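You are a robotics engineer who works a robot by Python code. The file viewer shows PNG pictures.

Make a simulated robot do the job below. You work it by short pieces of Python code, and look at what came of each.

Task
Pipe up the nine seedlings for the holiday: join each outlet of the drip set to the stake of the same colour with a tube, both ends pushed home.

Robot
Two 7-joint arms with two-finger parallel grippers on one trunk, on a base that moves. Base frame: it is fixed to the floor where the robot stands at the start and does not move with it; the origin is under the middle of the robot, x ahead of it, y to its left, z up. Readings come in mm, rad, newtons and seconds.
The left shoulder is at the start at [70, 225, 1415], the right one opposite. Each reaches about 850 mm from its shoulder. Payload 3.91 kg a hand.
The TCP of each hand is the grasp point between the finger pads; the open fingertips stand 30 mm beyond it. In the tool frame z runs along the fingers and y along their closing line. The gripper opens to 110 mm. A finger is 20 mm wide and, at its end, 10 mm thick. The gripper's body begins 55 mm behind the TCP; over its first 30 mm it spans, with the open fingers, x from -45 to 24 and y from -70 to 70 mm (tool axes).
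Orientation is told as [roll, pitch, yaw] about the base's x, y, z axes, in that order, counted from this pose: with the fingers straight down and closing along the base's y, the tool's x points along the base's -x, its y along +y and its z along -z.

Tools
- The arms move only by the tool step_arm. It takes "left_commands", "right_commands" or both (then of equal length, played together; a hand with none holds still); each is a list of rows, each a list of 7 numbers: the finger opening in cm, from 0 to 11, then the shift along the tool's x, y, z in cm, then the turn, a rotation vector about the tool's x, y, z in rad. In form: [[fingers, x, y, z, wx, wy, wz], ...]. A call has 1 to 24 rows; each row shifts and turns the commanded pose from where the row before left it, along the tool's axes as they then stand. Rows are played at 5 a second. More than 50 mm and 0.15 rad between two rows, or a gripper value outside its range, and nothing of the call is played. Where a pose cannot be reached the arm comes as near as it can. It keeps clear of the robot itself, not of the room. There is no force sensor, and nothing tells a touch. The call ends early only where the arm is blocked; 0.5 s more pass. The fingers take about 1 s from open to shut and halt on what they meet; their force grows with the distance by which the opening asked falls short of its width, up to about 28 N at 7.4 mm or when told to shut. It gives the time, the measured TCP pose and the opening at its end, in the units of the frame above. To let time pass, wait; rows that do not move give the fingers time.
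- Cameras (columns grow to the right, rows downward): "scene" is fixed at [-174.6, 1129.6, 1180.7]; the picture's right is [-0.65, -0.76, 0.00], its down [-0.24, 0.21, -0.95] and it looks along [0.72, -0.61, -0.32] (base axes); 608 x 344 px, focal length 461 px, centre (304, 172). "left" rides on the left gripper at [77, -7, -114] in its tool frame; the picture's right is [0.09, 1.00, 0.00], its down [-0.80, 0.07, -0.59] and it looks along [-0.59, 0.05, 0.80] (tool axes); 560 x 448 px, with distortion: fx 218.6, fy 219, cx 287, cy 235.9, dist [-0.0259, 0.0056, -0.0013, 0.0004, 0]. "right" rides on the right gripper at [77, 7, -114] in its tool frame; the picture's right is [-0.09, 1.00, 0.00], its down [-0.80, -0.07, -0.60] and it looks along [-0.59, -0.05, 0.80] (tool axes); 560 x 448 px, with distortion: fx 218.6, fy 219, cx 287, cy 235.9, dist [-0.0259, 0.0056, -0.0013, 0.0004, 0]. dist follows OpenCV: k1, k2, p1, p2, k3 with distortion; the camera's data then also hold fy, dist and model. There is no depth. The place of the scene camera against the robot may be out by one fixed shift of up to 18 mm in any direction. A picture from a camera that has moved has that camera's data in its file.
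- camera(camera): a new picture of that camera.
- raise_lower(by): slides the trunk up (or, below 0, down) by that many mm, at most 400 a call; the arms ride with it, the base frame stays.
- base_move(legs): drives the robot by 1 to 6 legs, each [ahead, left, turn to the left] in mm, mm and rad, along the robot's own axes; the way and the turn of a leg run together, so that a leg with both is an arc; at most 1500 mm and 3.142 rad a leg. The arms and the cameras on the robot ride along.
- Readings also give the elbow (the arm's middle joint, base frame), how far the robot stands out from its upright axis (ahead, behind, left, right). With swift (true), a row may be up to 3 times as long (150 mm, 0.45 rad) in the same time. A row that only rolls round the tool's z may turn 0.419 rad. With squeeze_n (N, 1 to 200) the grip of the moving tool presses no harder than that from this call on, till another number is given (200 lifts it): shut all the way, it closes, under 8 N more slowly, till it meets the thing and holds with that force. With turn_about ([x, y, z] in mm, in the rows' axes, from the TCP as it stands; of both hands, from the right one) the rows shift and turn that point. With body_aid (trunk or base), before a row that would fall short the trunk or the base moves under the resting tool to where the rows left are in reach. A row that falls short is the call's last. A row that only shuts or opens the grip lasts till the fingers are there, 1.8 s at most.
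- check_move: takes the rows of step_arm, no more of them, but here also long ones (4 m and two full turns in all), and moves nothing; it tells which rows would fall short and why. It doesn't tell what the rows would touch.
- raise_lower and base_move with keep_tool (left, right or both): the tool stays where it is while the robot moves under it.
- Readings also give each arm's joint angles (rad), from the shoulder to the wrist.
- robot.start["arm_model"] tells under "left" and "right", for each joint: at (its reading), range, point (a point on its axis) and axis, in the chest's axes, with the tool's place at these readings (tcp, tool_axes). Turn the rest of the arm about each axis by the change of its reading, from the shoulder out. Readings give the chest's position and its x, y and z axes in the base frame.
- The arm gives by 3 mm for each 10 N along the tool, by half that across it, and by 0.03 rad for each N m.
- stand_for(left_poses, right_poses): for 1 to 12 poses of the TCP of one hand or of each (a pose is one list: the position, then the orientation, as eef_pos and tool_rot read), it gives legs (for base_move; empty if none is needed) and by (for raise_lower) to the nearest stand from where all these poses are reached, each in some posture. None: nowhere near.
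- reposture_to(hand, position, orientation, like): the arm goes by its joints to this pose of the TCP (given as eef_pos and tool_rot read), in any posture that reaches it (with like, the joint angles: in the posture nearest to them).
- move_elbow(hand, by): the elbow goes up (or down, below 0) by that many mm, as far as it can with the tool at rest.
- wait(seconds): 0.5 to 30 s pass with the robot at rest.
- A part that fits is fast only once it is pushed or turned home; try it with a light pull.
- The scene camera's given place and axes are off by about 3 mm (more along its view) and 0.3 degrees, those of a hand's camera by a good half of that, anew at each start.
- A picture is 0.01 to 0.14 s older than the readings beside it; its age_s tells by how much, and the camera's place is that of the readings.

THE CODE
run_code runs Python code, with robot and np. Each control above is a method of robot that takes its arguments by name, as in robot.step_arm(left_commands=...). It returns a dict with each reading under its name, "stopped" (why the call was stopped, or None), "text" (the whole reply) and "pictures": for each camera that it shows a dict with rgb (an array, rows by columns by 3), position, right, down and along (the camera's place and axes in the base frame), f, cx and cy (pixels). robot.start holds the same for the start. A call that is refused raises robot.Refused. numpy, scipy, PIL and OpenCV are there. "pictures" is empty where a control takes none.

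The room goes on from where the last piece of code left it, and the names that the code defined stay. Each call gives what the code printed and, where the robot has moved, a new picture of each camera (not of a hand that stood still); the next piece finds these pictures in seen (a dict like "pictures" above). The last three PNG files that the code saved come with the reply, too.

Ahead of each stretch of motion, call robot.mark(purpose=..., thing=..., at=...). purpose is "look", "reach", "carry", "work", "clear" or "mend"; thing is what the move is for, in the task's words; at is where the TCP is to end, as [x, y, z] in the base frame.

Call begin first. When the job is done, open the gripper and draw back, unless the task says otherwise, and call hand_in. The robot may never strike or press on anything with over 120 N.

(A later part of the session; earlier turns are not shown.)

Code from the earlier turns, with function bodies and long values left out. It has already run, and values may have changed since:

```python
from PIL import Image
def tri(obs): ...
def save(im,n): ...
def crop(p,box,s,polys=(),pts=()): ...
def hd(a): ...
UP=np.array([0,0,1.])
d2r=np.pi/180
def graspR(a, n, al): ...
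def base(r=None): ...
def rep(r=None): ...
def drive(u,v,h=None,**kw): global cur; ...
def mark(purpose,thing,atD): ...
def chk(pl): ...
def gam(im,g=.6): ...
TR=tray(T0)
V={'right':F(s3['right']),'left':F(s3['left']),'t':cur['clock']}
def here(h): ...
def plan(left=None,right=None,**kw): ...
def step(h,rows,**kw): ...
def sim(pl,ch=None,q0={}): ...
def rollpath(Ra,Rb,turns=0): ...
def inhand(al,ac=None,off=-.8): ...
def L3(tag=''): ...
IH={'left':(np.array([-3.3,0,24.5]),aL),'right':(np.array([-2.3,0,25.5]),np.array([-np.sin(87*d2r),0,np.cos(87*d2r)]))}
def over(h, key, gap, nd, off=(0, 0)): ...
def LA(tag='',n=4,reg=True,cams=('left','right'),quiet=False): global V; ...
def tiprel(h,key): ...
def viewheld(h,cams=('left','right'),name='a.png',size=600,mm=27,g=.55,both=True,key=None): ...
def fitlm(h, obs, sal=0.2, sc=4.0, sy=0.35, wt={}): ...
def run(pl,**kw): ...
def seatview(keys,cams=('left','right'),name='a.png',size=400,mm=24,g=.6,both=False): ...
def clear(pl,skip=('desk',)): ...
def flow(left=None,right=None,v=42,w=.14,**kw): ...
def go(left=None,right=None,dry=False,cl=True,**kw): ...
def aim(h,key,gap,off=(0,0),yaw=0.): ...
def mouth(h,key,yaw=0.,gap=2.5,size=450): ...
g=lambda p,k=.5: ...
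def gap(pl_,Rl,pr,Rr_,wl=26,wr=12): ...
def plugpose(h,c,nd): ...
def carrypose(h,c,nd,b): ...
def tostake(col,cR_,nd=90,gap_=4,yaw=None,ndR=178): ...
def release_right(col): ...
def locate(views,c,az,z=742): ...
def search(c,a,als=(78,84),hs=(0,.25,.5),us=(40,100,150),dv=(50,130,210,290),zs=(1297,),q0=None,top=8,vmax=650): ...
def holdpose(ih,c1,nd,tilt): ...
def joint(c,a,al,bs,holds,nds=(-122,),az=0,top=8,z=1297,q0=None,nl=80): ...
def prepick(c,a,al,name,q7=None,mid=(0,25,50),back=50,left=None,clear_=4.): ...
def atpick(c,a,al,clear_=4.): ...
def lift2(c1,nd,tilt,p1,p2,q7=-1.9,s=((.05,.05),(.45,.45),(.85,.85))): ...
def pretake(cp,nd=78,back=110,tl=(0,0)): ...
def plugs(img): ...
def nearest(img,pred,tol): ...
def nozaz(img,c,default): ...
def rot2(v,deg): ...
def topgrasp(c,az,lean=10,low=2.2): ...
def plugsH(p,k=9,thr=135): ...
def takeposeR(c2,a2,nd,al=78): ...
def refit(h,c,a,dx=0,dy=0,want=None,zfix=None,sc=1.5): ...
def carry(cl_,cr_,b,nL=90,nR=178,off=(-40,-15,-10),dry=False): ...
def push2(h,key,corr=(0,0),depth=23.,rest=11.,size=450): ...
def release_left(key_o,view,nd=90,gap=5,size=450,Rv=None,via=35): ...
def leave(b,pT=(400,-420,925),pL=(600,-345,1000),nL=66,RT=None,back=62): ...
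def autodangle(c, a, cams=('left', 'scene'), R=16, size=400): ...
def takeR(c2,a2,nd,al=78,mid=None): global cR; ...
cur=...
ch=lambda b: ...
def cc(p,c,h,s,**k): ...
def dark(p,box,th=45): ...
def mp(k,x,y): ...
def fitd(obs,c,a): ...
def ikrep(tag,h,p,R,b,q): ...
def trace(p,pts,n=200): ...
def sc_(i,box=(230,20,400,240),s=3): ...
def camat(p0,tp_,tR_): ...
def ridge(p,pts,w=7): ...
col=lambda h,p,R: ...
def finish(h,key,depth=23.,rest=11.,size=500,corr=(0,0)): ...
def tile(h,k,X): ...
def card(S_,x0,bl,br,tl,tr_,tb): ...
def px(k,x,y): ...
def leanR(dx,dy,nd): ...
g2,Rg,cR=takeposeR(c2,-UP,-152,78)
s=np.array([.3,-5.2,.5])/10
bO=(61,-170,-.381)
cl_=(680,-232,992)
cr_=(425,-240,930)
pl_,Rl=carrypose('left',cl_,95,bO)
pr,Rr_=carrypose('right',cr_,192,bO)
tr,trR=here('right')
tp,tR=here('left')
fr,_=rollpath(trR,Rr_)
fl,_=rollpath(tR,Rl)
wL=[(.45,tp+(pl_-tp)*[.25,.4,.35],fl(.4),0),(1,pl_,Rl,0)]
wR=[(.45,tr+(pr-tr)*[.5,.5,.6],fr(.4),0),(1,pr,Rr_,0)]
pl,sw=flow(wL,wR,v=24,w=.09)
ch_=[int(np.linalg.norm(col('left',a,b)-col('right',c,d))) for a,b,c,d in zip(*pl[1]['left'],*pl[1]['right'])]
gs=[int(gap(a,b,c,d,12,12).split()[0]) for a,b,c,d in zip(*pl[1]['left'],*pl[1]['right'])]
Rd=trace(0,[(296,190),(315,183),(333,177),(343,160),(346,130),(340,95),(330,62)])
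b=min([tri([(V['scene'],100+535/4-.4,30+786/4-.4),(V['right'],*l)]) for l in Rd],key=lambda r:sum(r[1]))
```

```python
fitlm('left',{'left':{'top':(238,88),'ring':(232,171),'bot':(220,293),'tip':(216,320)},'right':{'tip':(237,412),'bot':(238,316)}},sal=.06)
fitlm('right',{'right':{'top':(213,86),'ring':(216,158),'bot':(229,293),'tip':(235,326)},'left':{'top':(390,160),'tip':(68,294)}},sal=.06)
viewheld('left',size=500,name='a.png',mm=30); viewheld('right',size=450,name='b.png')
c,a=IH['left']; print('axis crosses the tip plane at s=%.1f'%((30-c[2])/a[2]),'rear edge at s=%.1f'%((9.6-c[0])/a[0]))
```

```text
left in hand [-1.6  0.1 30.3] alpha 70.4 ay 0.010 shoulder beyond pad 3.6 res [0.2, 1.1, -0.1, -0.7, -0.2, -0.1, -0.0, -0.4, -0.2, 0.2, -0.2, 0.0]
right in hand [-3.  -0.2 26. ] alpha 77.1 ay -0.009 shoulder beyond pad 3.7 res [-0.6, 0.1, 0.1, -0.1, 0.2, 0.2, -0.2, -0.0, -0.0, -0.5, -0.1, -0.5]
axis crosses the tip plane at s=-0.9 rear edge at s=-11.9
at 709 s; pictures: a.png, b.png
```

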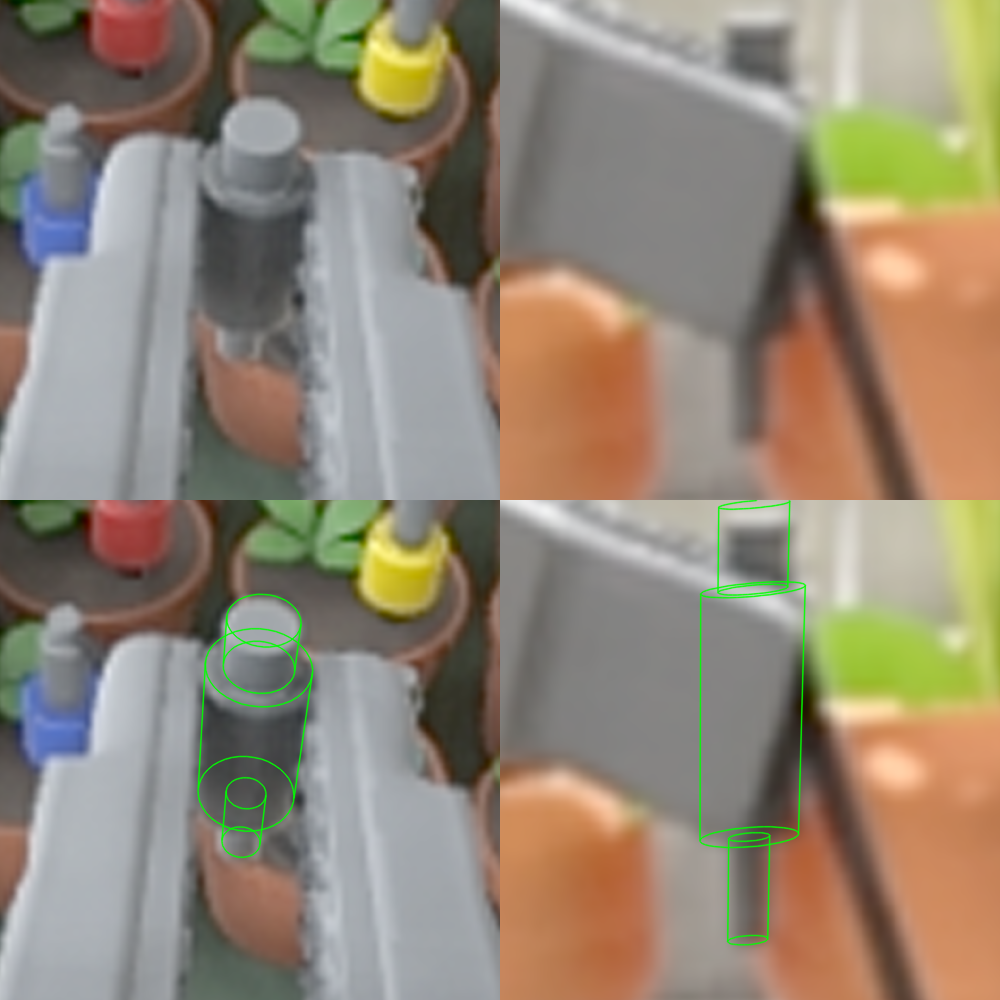

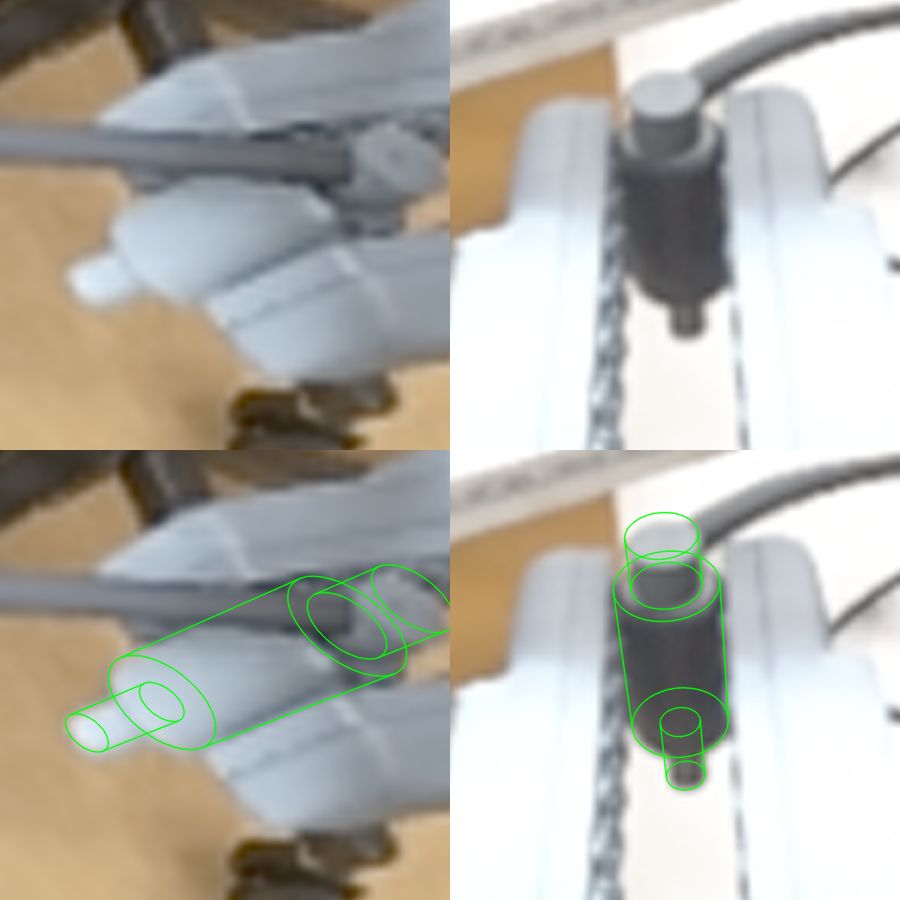

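```python
ps,Rs=over('left','s_orange',5,92); tp,tR=here('left'); tr,trR=here('right')
for cw,nR in[((275,-345,865),220),((290,-340,865),212),((260,-350,865),228)]:
    pw,Rw=plugpose('right',cw,nR); fr,_=rollpath(trR,Rw)
    wL=[(.55,ps+[16,14,88],Rs,0),(.87,ps+[0,0,16],Rs,0),(1,ps,Rs,0)]; wR=[(.55,pw+[22,10,58],fr(.8),0),(.9,pw,Rw,0),(1,None,None,0)]
    pl,sw=flow(wL,wR,v=22,w=.08); print(cw,nR,sw); r=chk(pl); clear(pl)
    print([int(np.linalg.norm(col('left',a,b)-col('right',c,d))) for a,b,c,d in zip(*pl[1]['left'],*pl[1]['right'])])
    ikrep('wait','right',pw,Rw,base(),cur['right_joint angles'])
```

```text
(275, -345, 865) 220 False
rows 14 | every row is in reach
left clearance {'books': '55@14', 'pots': '8@14'}
right clearance {}
[261, 261, 263, 265, 267, 269, 271, 273, 275, 277, 279, 281, 282, 283, 283]
wait     right e0.000 m0.42 [0.44, 1.17, -1.88, 1.96, 0.58, 0.39, -2.58] [ -24. -672. 1175.]
(290, -340, 865) 212 False
rows 14 | every row is in reach
left clearance {'books': '55@14', 'pots': '8@14'}
right clearance {}
[261, 261, 261, 261, 261, 261, 261, 261, 262, 263, 265, 267, 268, 269, 268]
wait     right e0.000 m0.42 [0.38, 1.1, -1.88, 1.97, 0.73, 0.27, -2.58] [ -21. -663. 1154.]
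(260, -350, 865) 228 False
rows 15 | every row is in reach
left clearance {'books': '55@15', 'pots': '8@15'}
right clearance {}
[261, 262, 264, 268, 271, 275, 278, 282, 285, 288, 291, 293, 295, 297, 297, 297]
wait     right e0.000 m0.40 [0.5, 1.23, -1.87, 1.94, 0.43, 0.51, -2.61] [ -26. -679. 1190.]
at 709 s; pictures: scene
```

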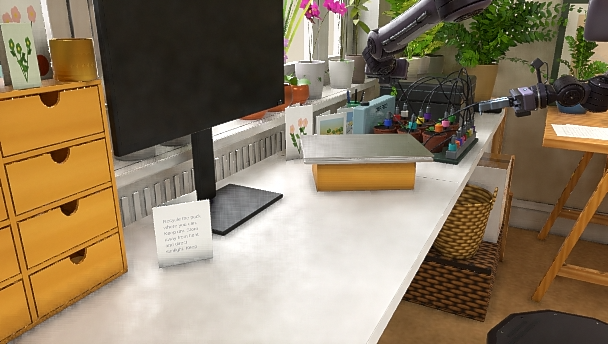

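```python
pw,Rw=plugpose('right',(268,-350,868),218); fr,_=rollpath(trR,Rw)
wL=[(.55,ps+[16,14,88],Rs,0),(.87,ps+[0,0,16],Rs,0),(1,ps,Rs,0)]; wR=[(.55,pw+[22,10,58],fr(.8),0),(.9,pw,Rw,0),(1,None,None,0)]
mark('carry','tube to the orange stake',ps)
ok=go(wL,wR,v=22,w=.08)
LA('mouth',n=3); t=tiprel('left','s_orange'); viewheld('left',size=500,key='s_orange')
save(np.hstack([np.array(Image.fromarray(gam(V[k]['rgb'],.7)[30:300,200:560]).resize((900,675),Image.BICUBIC)) for k in('left','right')]),'c.png')
```

```text
left clearance {'books': '55@14', 'pots': '8@14'}
right clearance {}
rows 14 | every row is in reach
left reg [-0.24, 1.76, -0.82, 1.06, 1.53, 0.03, -0.05] inliers 383 / 455 rms 0.33 15
right reg [0.33, -1.7, -0.64, 0.57, -0.12, -0.48, -0.35] inliers 308 / 358 rms 0.34 11
left tip - s_orange [0.44, 1.62, 5.04] tilt [-0.001, 0.004]
at 713 s; pictures: scene, right, left, a.png, c.png
```

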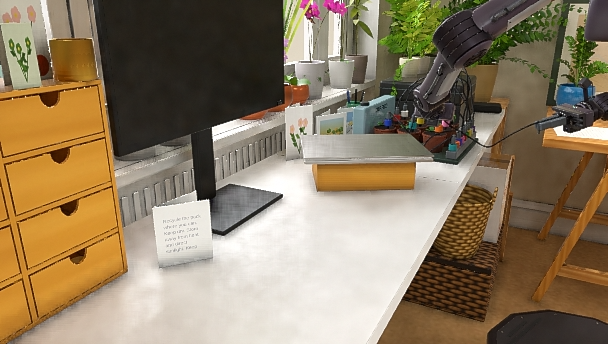

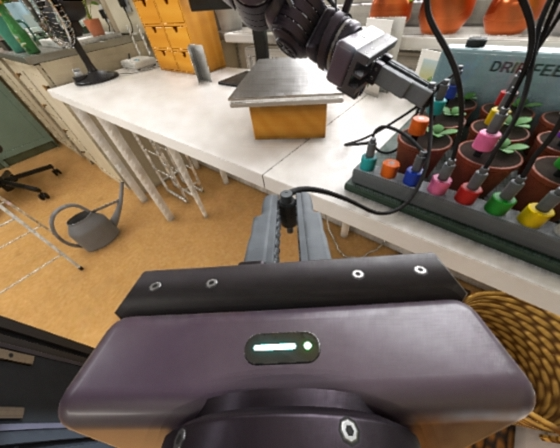

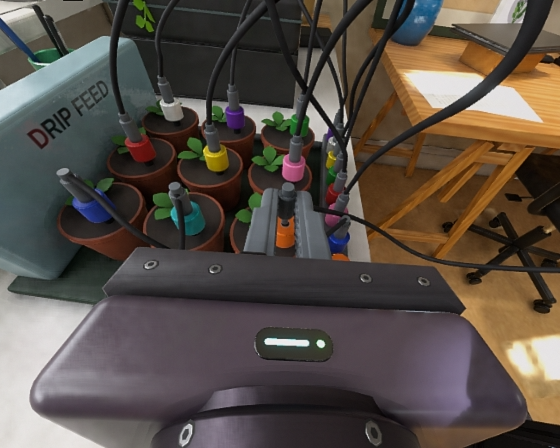

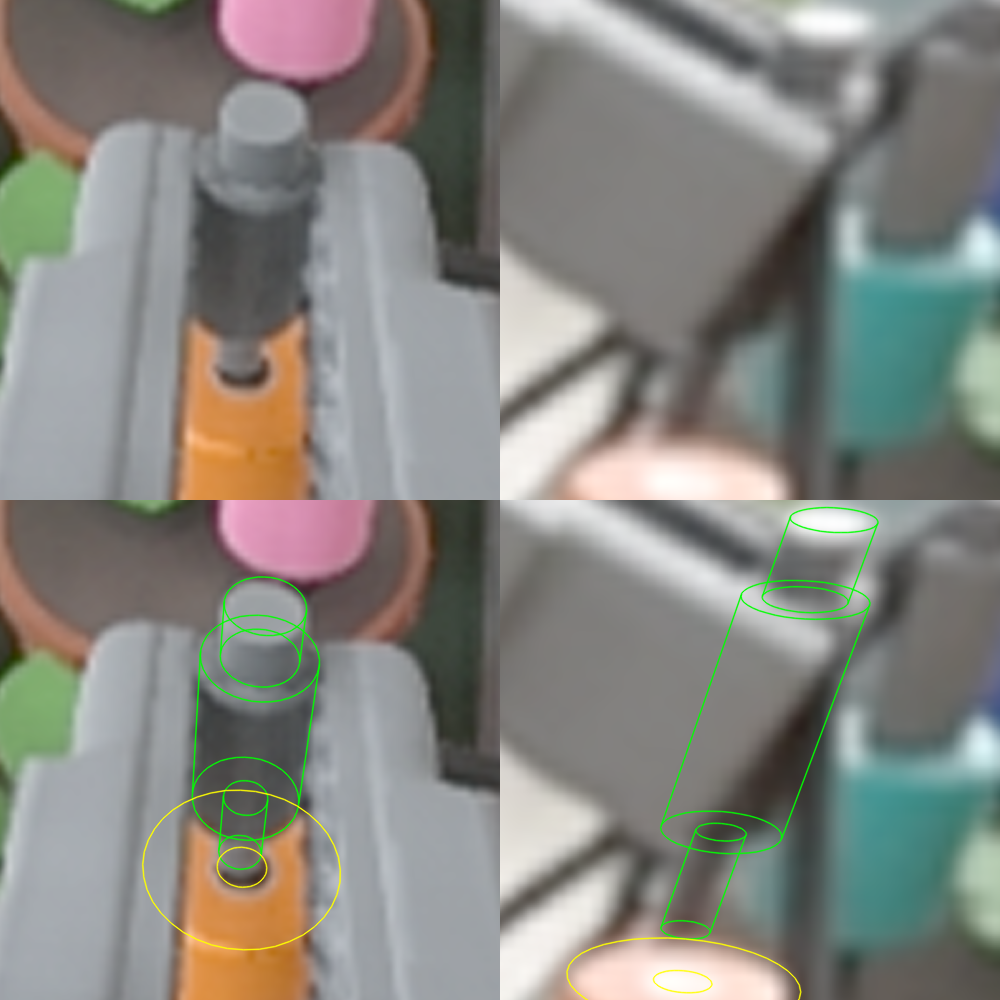

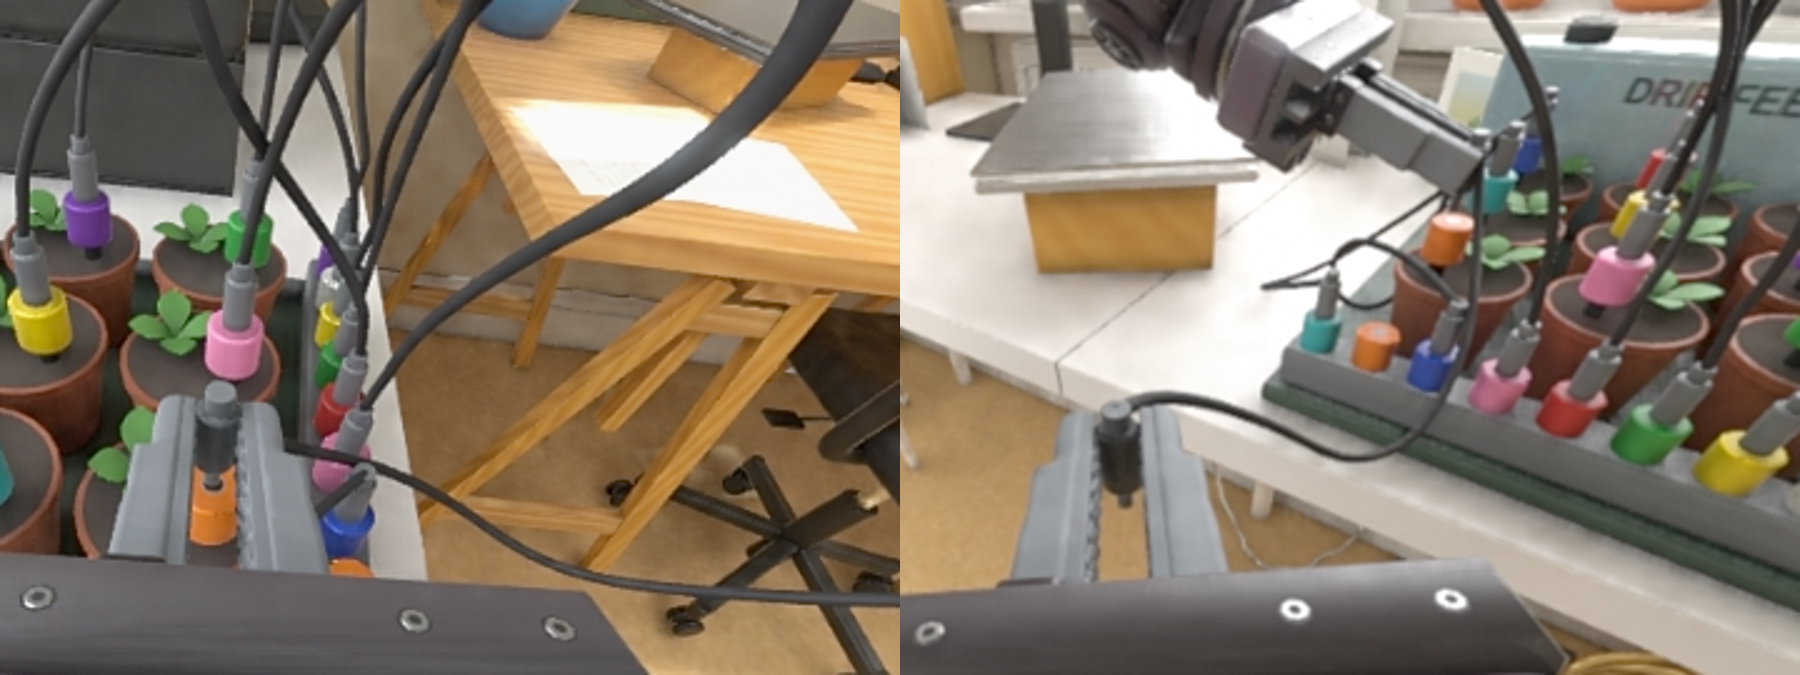

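```python
t=mouth('left','s_orange',gap=3.0,size=500)
```

```text
left tip - s_orange [0.55, -0.97, 2.59] tilt [-0.001, -0.004]
at 714 s; pictures: scene, left, a.png
```

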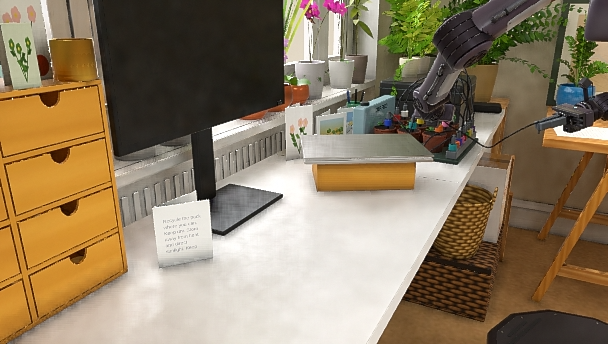

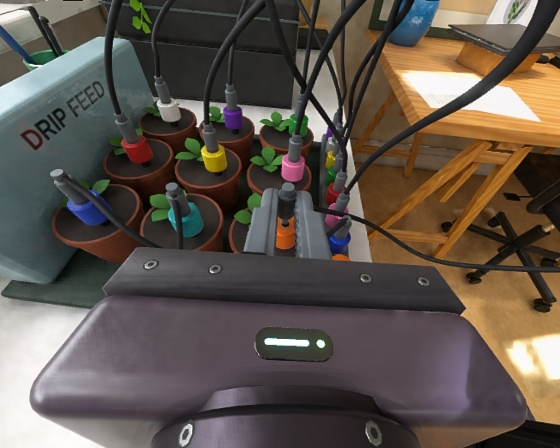

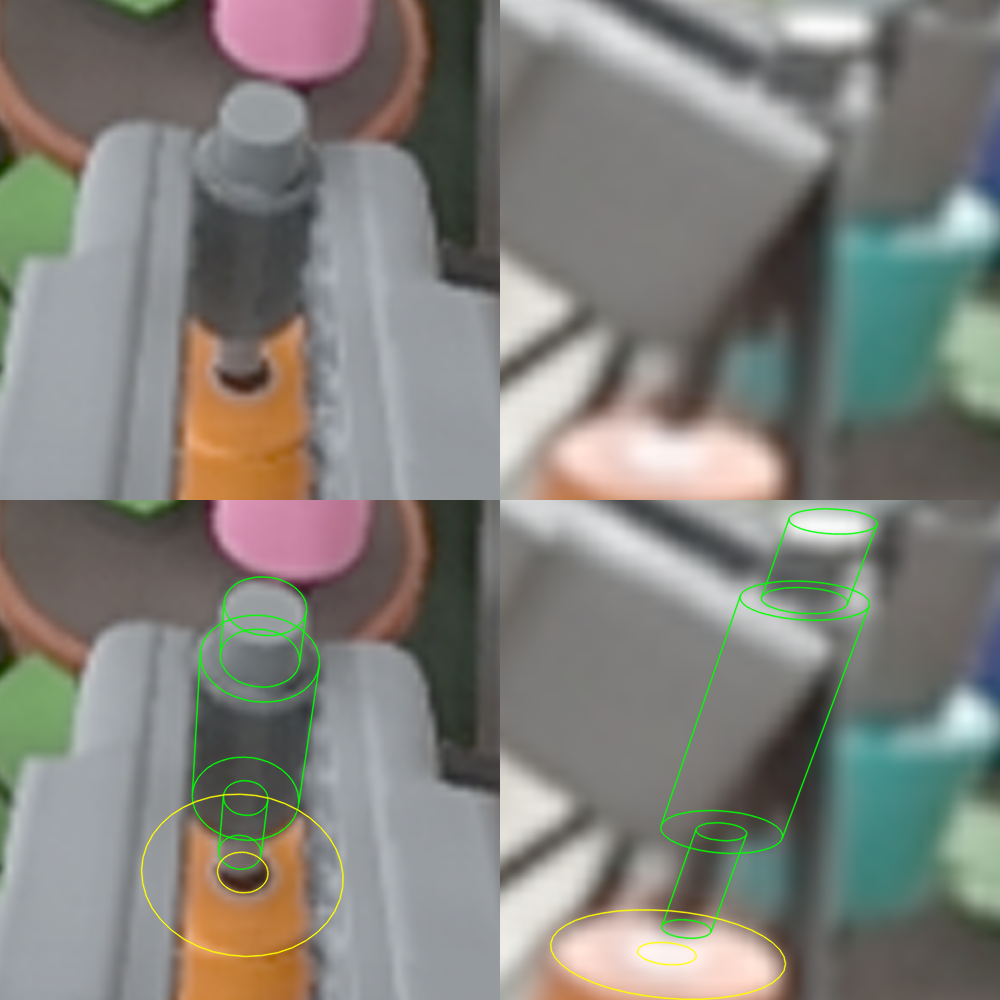

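```python
t=push2('left','s_orange',corr=(0.1,-0.35),size=500)
```

```text
first depth -2.1
left tip - s_orange [-0.32, -1.04, -2.8] tilt [-0.003, -0.008]
width 11.7
at 714 s; pictures: scene, left, a.png
```

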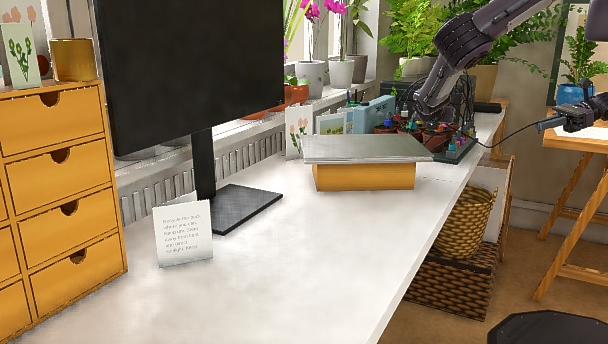

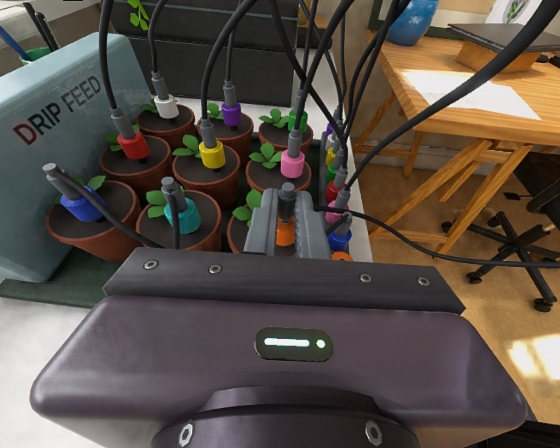

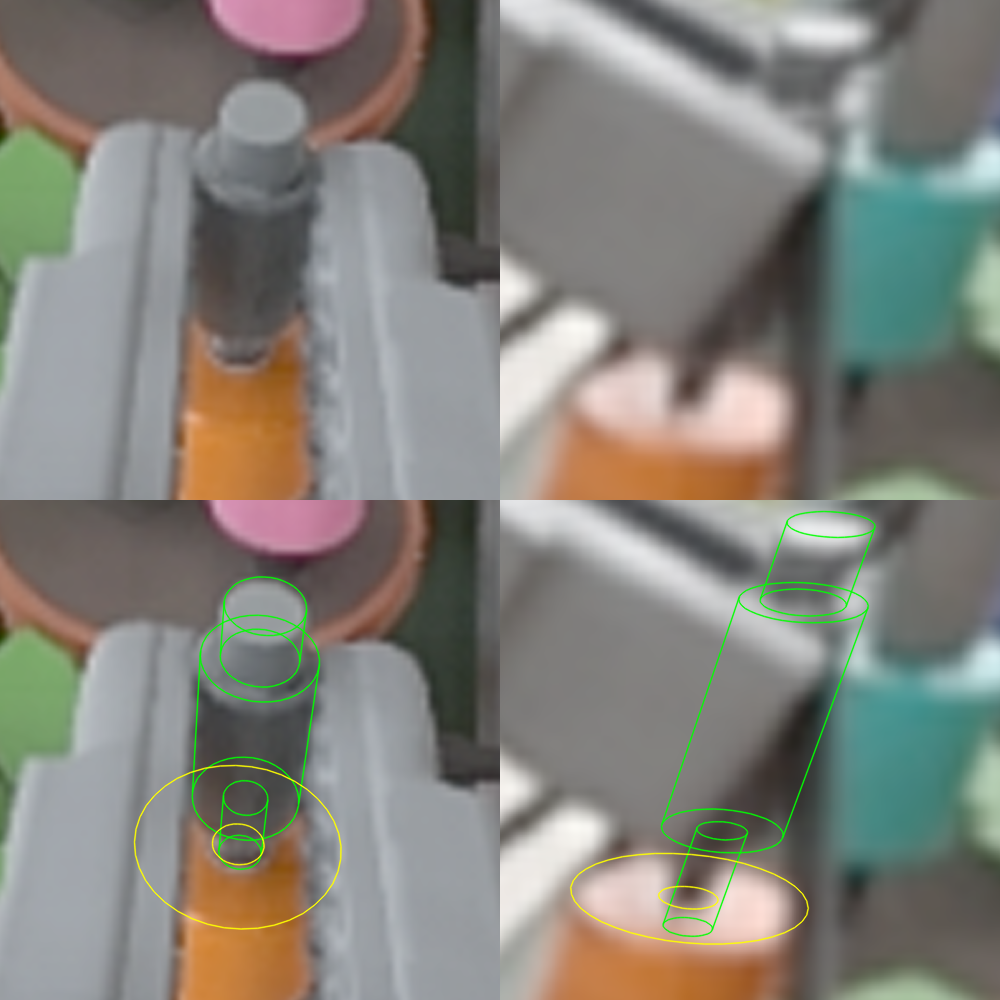

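```python
t=finish('left','s_orange',corr=(.1,.5))
```

```text
left tip - s_orange [-0.24, -0.97, -10.72] tilt [-0.005, -0.01]
width 11.7
at 716 s; pictures: scene, left, a.png
```

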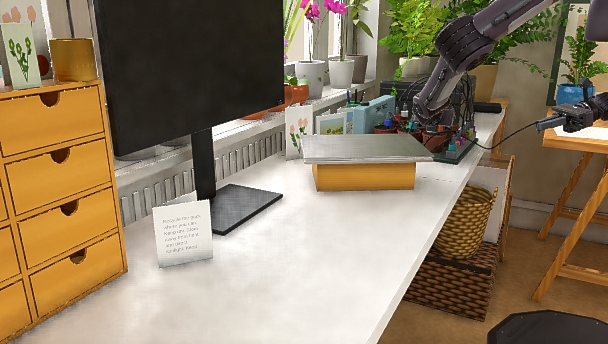

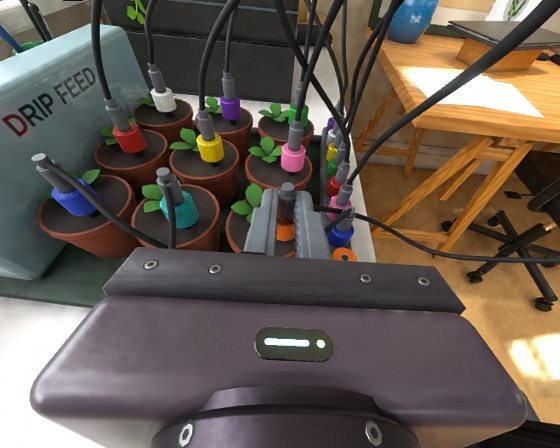

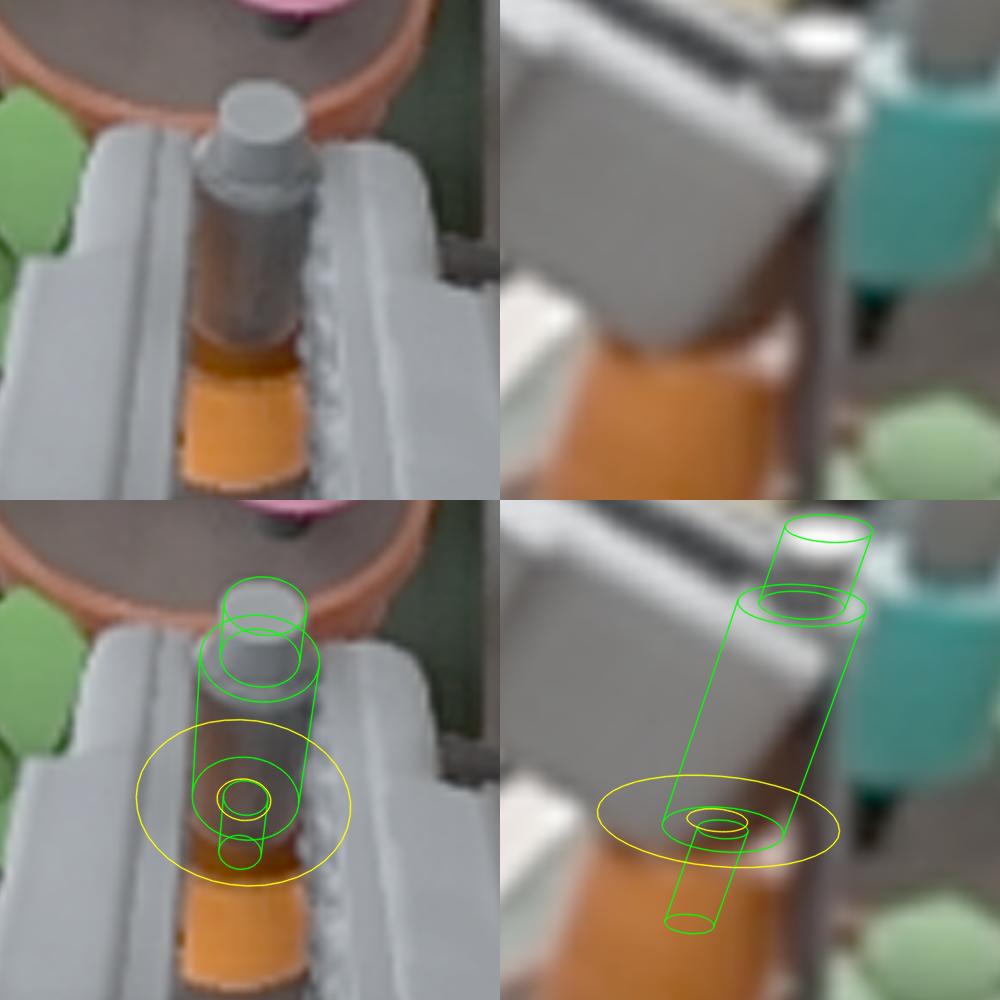

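```python
tp,tR=here('left'); view=np.array([650,-240,950.]); Rv=graspR(-UP,hd(74*d2r),53*d2r)
W=[plugpose('right',c_,n_) for c_,n_ in[((292,-335,985),220),((352,-185,985),218),((445,-92,940),208)]]
wL=[(.22,tp-tR[:,2]*45+[0,0,14],tR,2.8),(.6,view,Rv,3),(1,None,None,3)]
wR=[(.08,None,None,0),(.38,*W[0],0),(.72,*W[1],0),(1,*W[2],0)]
pl,sw=flow(wL,wR,v=28,w=.1); print(sw,[int(gap(a,b,c,d,30,12).split()[0]) for a,b,c,d in zip(*pl[1]['left'],*pl[1]['right'])])
print([int(np.linalg.norm(TR['s_orange']+[0,0,29]-col('right',c,d))) for c,d in zip(*pl[1]['right'])]); clear(pl); r=chk(pl)
sim(({}, {'right':pl[1]['right']}))
```

```text
False [214, 216, 221, 220, 220, 228, 245, 262, 274, 276, 270, 256, 242, 228, 214, 200, 187, 172, 163, 159]
[289, 289, 288, 289, 292, 297, 301, 298, 294, 293, 295, 299, 305, 310, 313, 314, 315, 315, 316, 317]
left clearance {'books': '40@0', 'pots': '-8@0'}
right clearance {}
rows 19 | every row is in reach
right 0 e0.000 [ 0.4   1.2  -1.86  1.99  0.61  0.38 -2.59] [ -33. -675. 1178.]
right 4 e0.000 [ 0.47  1.34 -1.85  2.2   0.5   0.31 -2.62] [ -48. -685. 1218.]
right 8 e0.000 [ 0.54  1.35 -1.8   2.37  0.41  0.14 -2.62] [ -43. -688. 1222.]
right 12 e0.000 [ 0.47  0.91 -1.77  2.3   0.51 -0.2  -2.76] [  25. -647. 1118.]
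right 16 e0.000 [ 0.4   0.46 -1.71  2.01  0.62 -0.38 -2.83] [  84. -554. 1042.]
right 19 e0.000 [ 0.36  0.26 -1.67  1.78  0.68 -0.39 -2.83] [ 104. -500. 1022.]
at 716 s; pictures: scene
```

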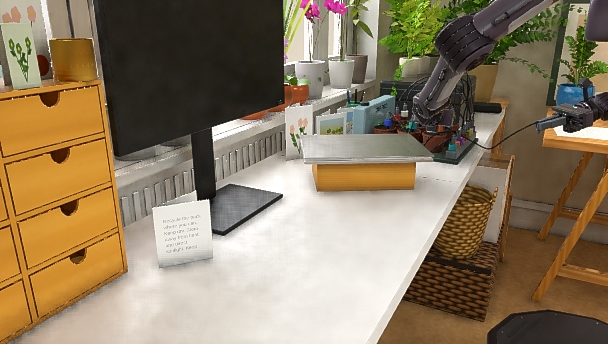

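```python
W=[plugpose('right',c_,n_) for c_,n_ in[((280,-335,1008),222),((342,-180,1002),220),((441,-84,942),208)]]
wR=[(.08,None,None,0),(.38,*W[0],0),(.72,*W[1],0),(1,*W[2],0)]
pl,sw=flow(wL,wR,v=28,w=.1); ch_=[int(np.linalg.norm(TR['s_orange']+[0,0,27]-col('right',c,d))) for c,d in zip(*pl[1]['right'])]; print(ch_); r=chk(pl)
if 'every row' in r['text'] and max(ch_)<334:
    mark('clear','plug in the orange stake',view); step('left',[[2.6,0,0,0,0,0,0]])
    mark('carry','tube, led round the left of the pots to the orange outlet',W[2][0])
    ok=go(wL,wR,v=28,w=.1,cl=False)
    LA('farO',n=3,quiet=True); seatview(['s_orange'],cams=('left',),name='b.png',both=True)
    save(np.hstack([np.array(Image.fromarray(gam(V[k]['rgb'],.7)[30:300,200:560]).resize((900,675),Image.BICUBIC)) for k in('left','right')]),'c.png')
```

```text
[289, 289, 289, 292, 297, 305, 314, 322, 321, 318, 316, 317, 319, 323, 327, 330, 330, 328, 327, 326, 326, 326]
rows 21 | every row is in reach
rows 21 | every row is in reach
at 723 s; pictures: scene, right, left, b.png, c.png
```

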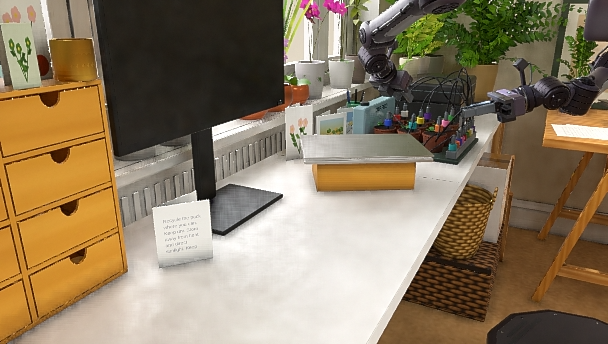

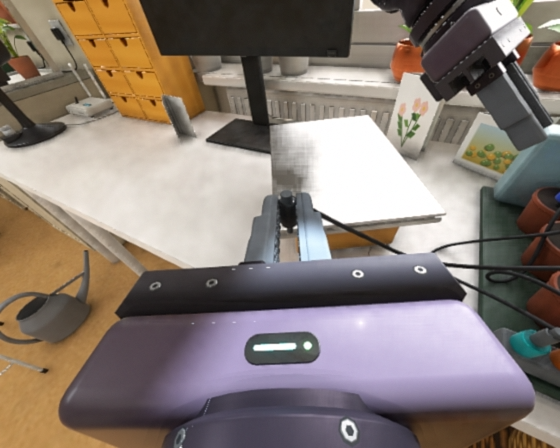

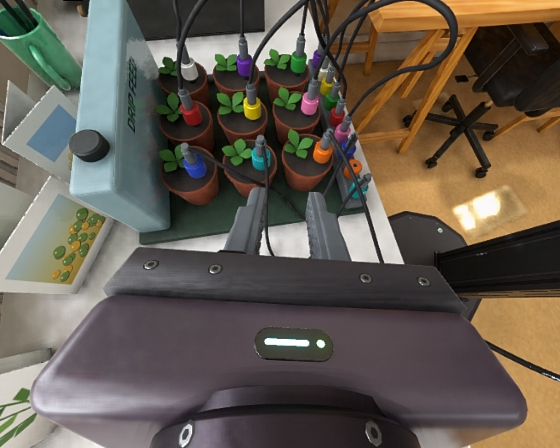

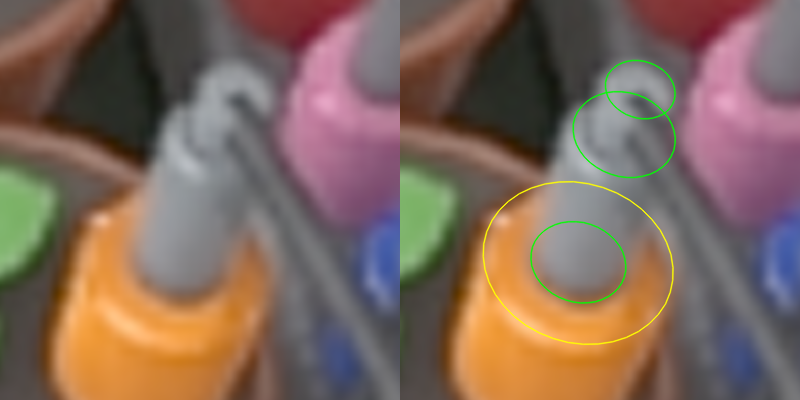

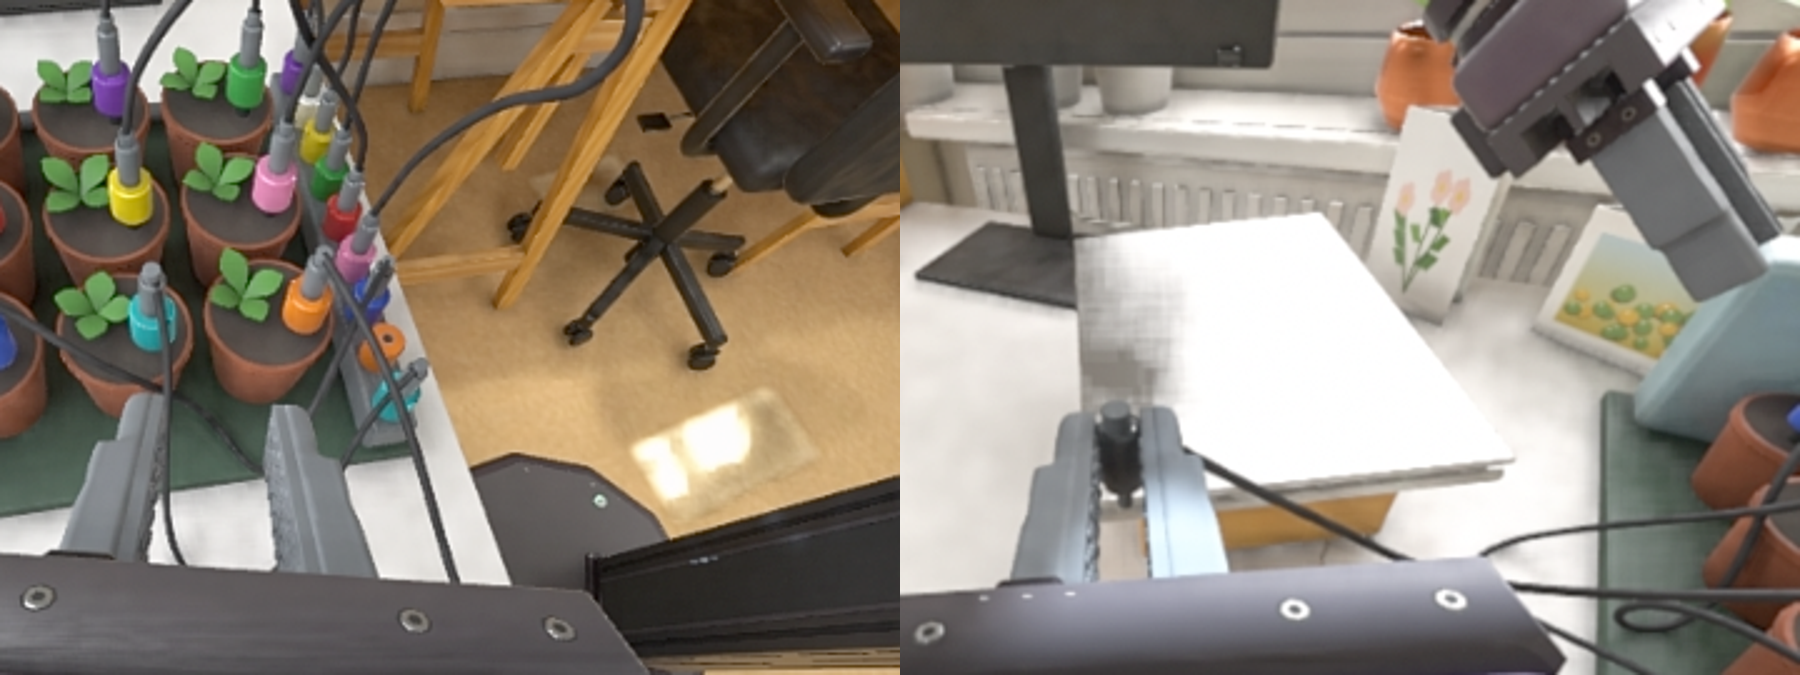

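```python
pO,RO=over('right','o_orange',6,182); tp,tR=here('left')
W=[plugpose('right',c_,n_) for c_,n_ in[((518,-215,888),204),((521,-320,874),190),((502,-364,852),183)]]
wR=[(.4,*W[0],0),(.68,*W[1],0),(.86,*W[2],0),(1,pO,RO,0)]
wL=[(.6,None,None,3),(.95,np.array([618,-268,925.]),graspR(-UP,hd(80*d2r),53*d2r),3),(1,None,None,3)]
pl,sw=flow(wL,wR,v=20,w=.08); gs=[int(gap(a,b,c,d,30,12).split()[0]) for a,b,c,d in zip(*pl[1]['left'],*pl[1]['right'])]; print(gs)
mark('carry','tube to the orange outlet',pO)
if min(gs)>50:
    ok=go(wL,wR,v=20,w=.08)
    LA('over_o',n=3,quiet=True); tiprel('right','o_orange'); viewheld('right',size=550,key='o_orange',mm=30)
    save(np.hstack([np.array(Image.fromarray(gam(V[k]['rgb'],.7)[80:290,180:460]).resize((900,675),Image.BICUBIC)) for k in('left','right')]),'c.png')
```

```text
[166, 161, 151, 136, 123, 113, 105, 103, 105, 98, 94, 94, 99, 105, 109, 109, 113, 118, 119, 125, 128]
left clearance {'pots': '68@19'}
right clearance {'pots': '16@16'}
rows 20 | every row is in reach
right tip - o_orange [-0.19, -2.51, 4.7] tilt [0.004, -0.007]
at 727 s; pictures: scene, right, left, a.png, c.png
```

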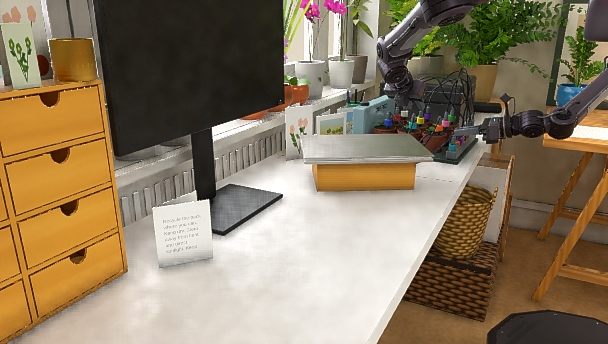

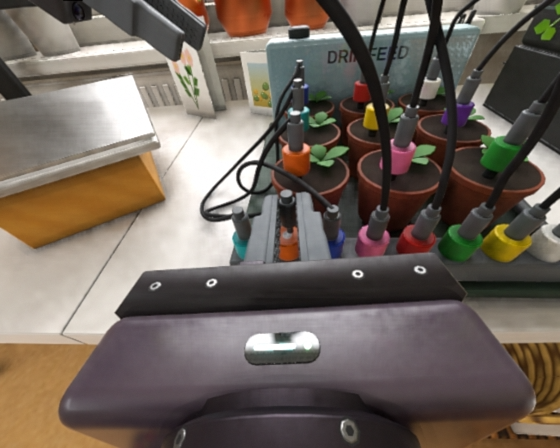

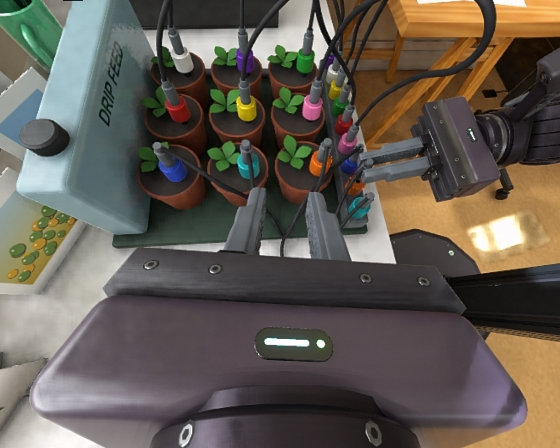

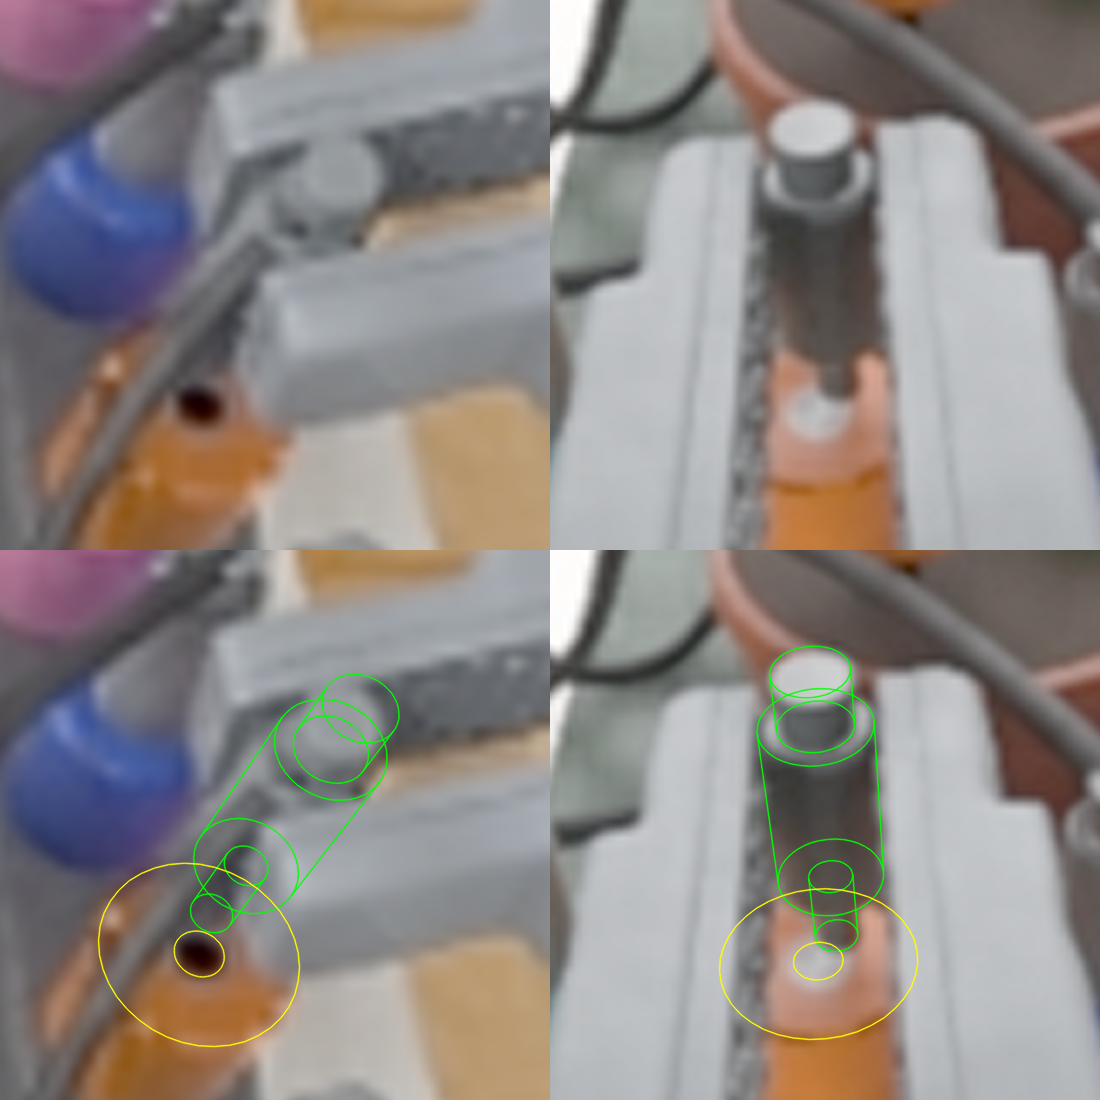

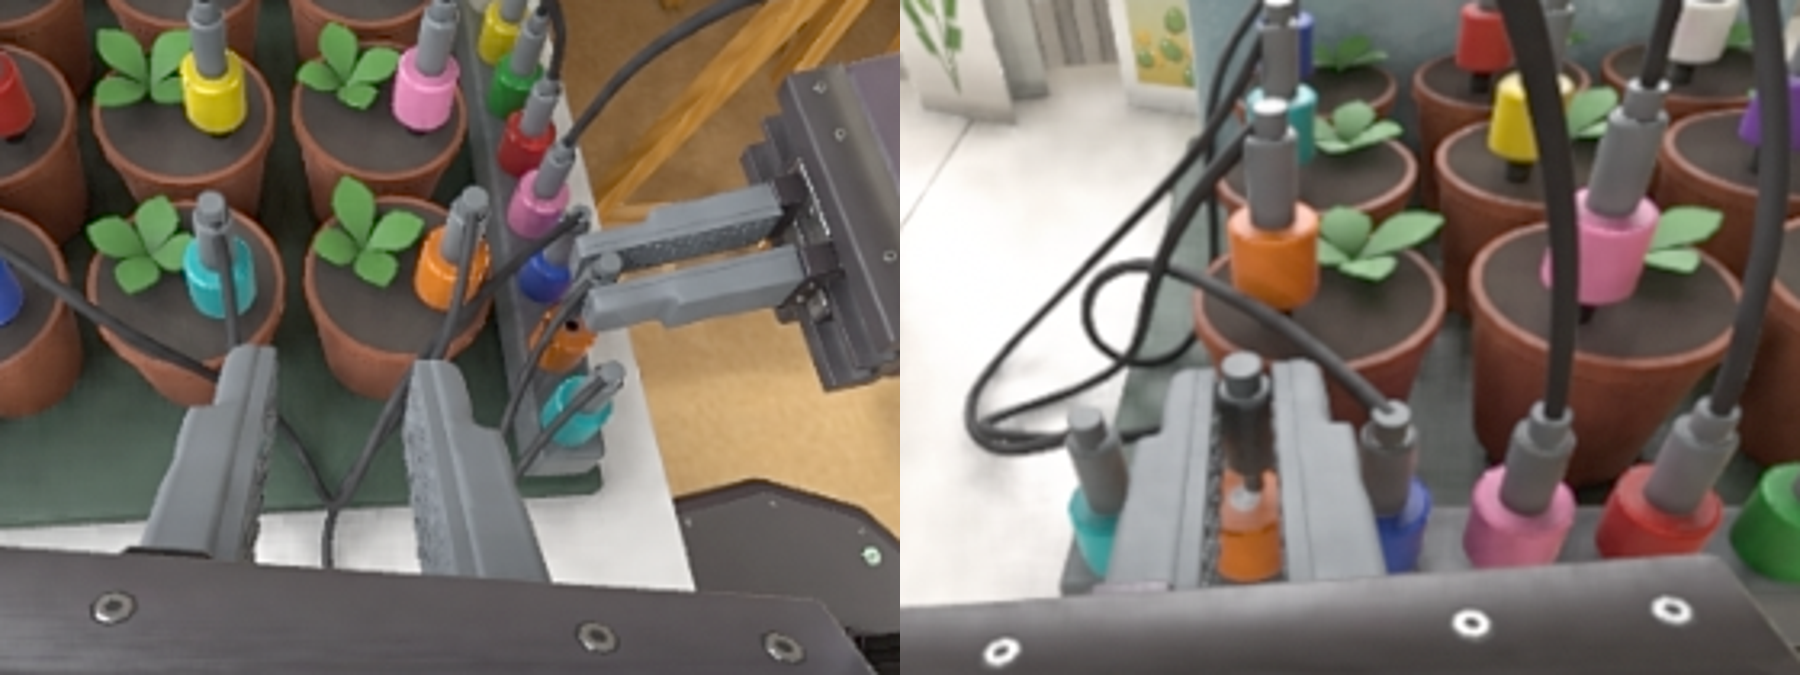

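```python
fitlm('right',{'right':{'top':(262,130),'ring':(265,212),'bot':(282,363),'tip':(286,398)},'left':{'top':(331,178)}},sal=.04,sc=1.5)
t=tiprel('right','o_orange')
mark('work','plug into the orange outlet',aim('right','o_orange',-10)[0])
p_,R=aim('right','o_orange',3.0,off=(t[0]*.2,t[1]*.2)); run(plan(right=[(1,p_,R,0)],v=12,w=.06,ramp=1))
LA('mouth',n=3,quiet=True); t=tiprel('right','o_orange'); viewheld('right',size=550,key='o_orange')
```

```text
right in hand [-3.9 -0.4 27.7] alpha 78.2 ay -0.010 shoulder beyond pad 4.9 res [-0.3, 0.4, 0.4, -0.4, 0.1, -0.1, 0.1, 0.0, 0.1, -0.1]
right tip - o_orange [0.83, -2.33, 3.5] tilt [-0.014, -0.007]
right tip - o_orange [0.26, -0.18, 3.13] tilt [-0.0, 0.002]
at 728 s; pictures: scene, a.png
```

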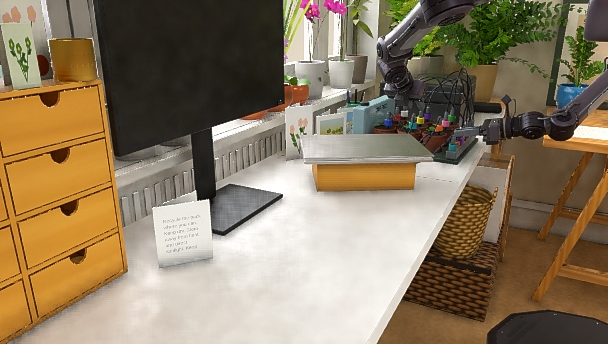

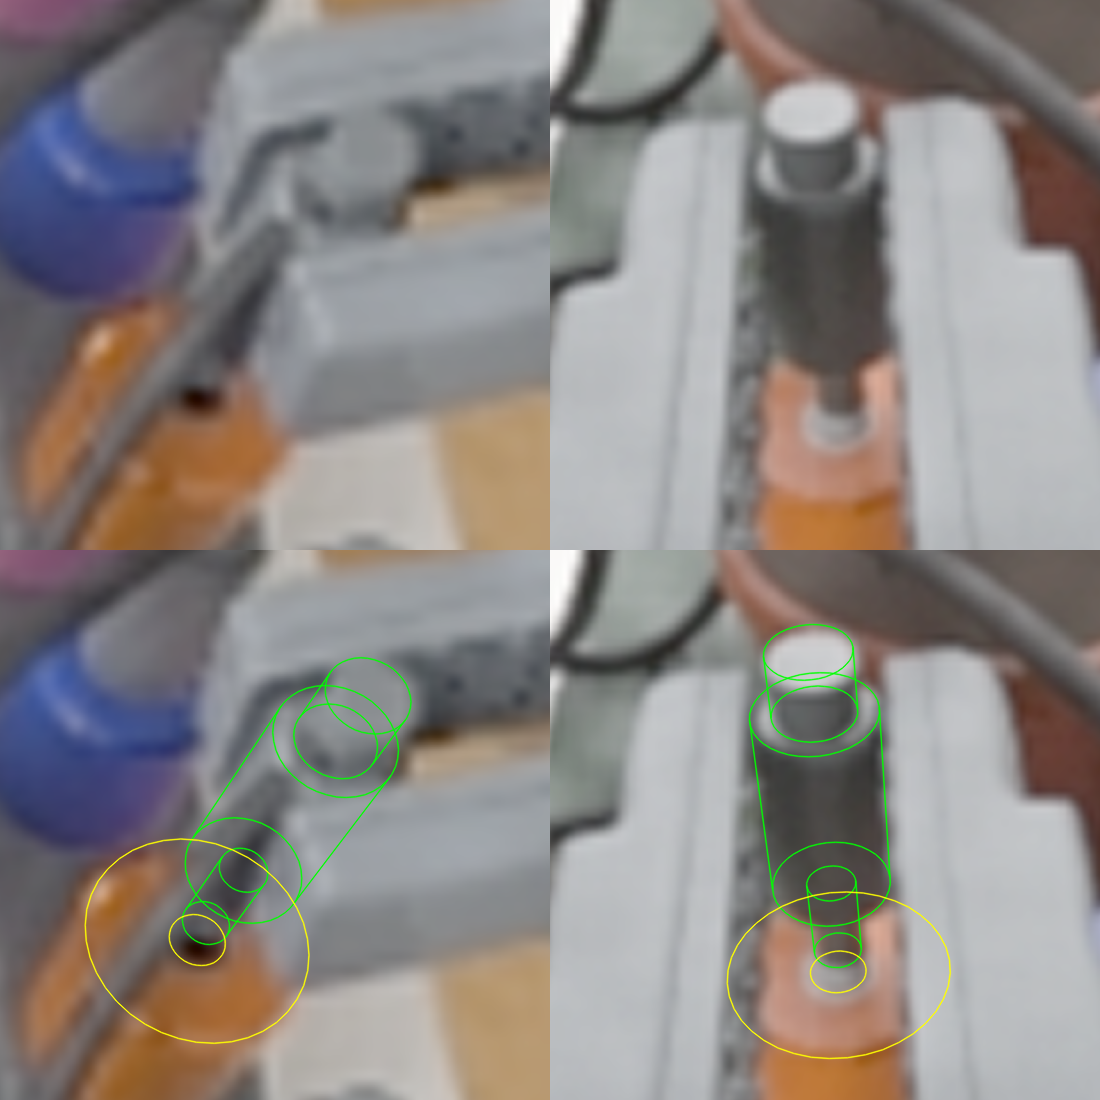

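```python
t=push2('right','o_orange',corr=(0,0.1),size=500)
```

```text
first depth -4.5
right tip - o_orange [1.42, 0.36, -11.25] tilt [0.005, 0.001]
width 11.6
at 730 s; pictures: scene, right, a.png
```

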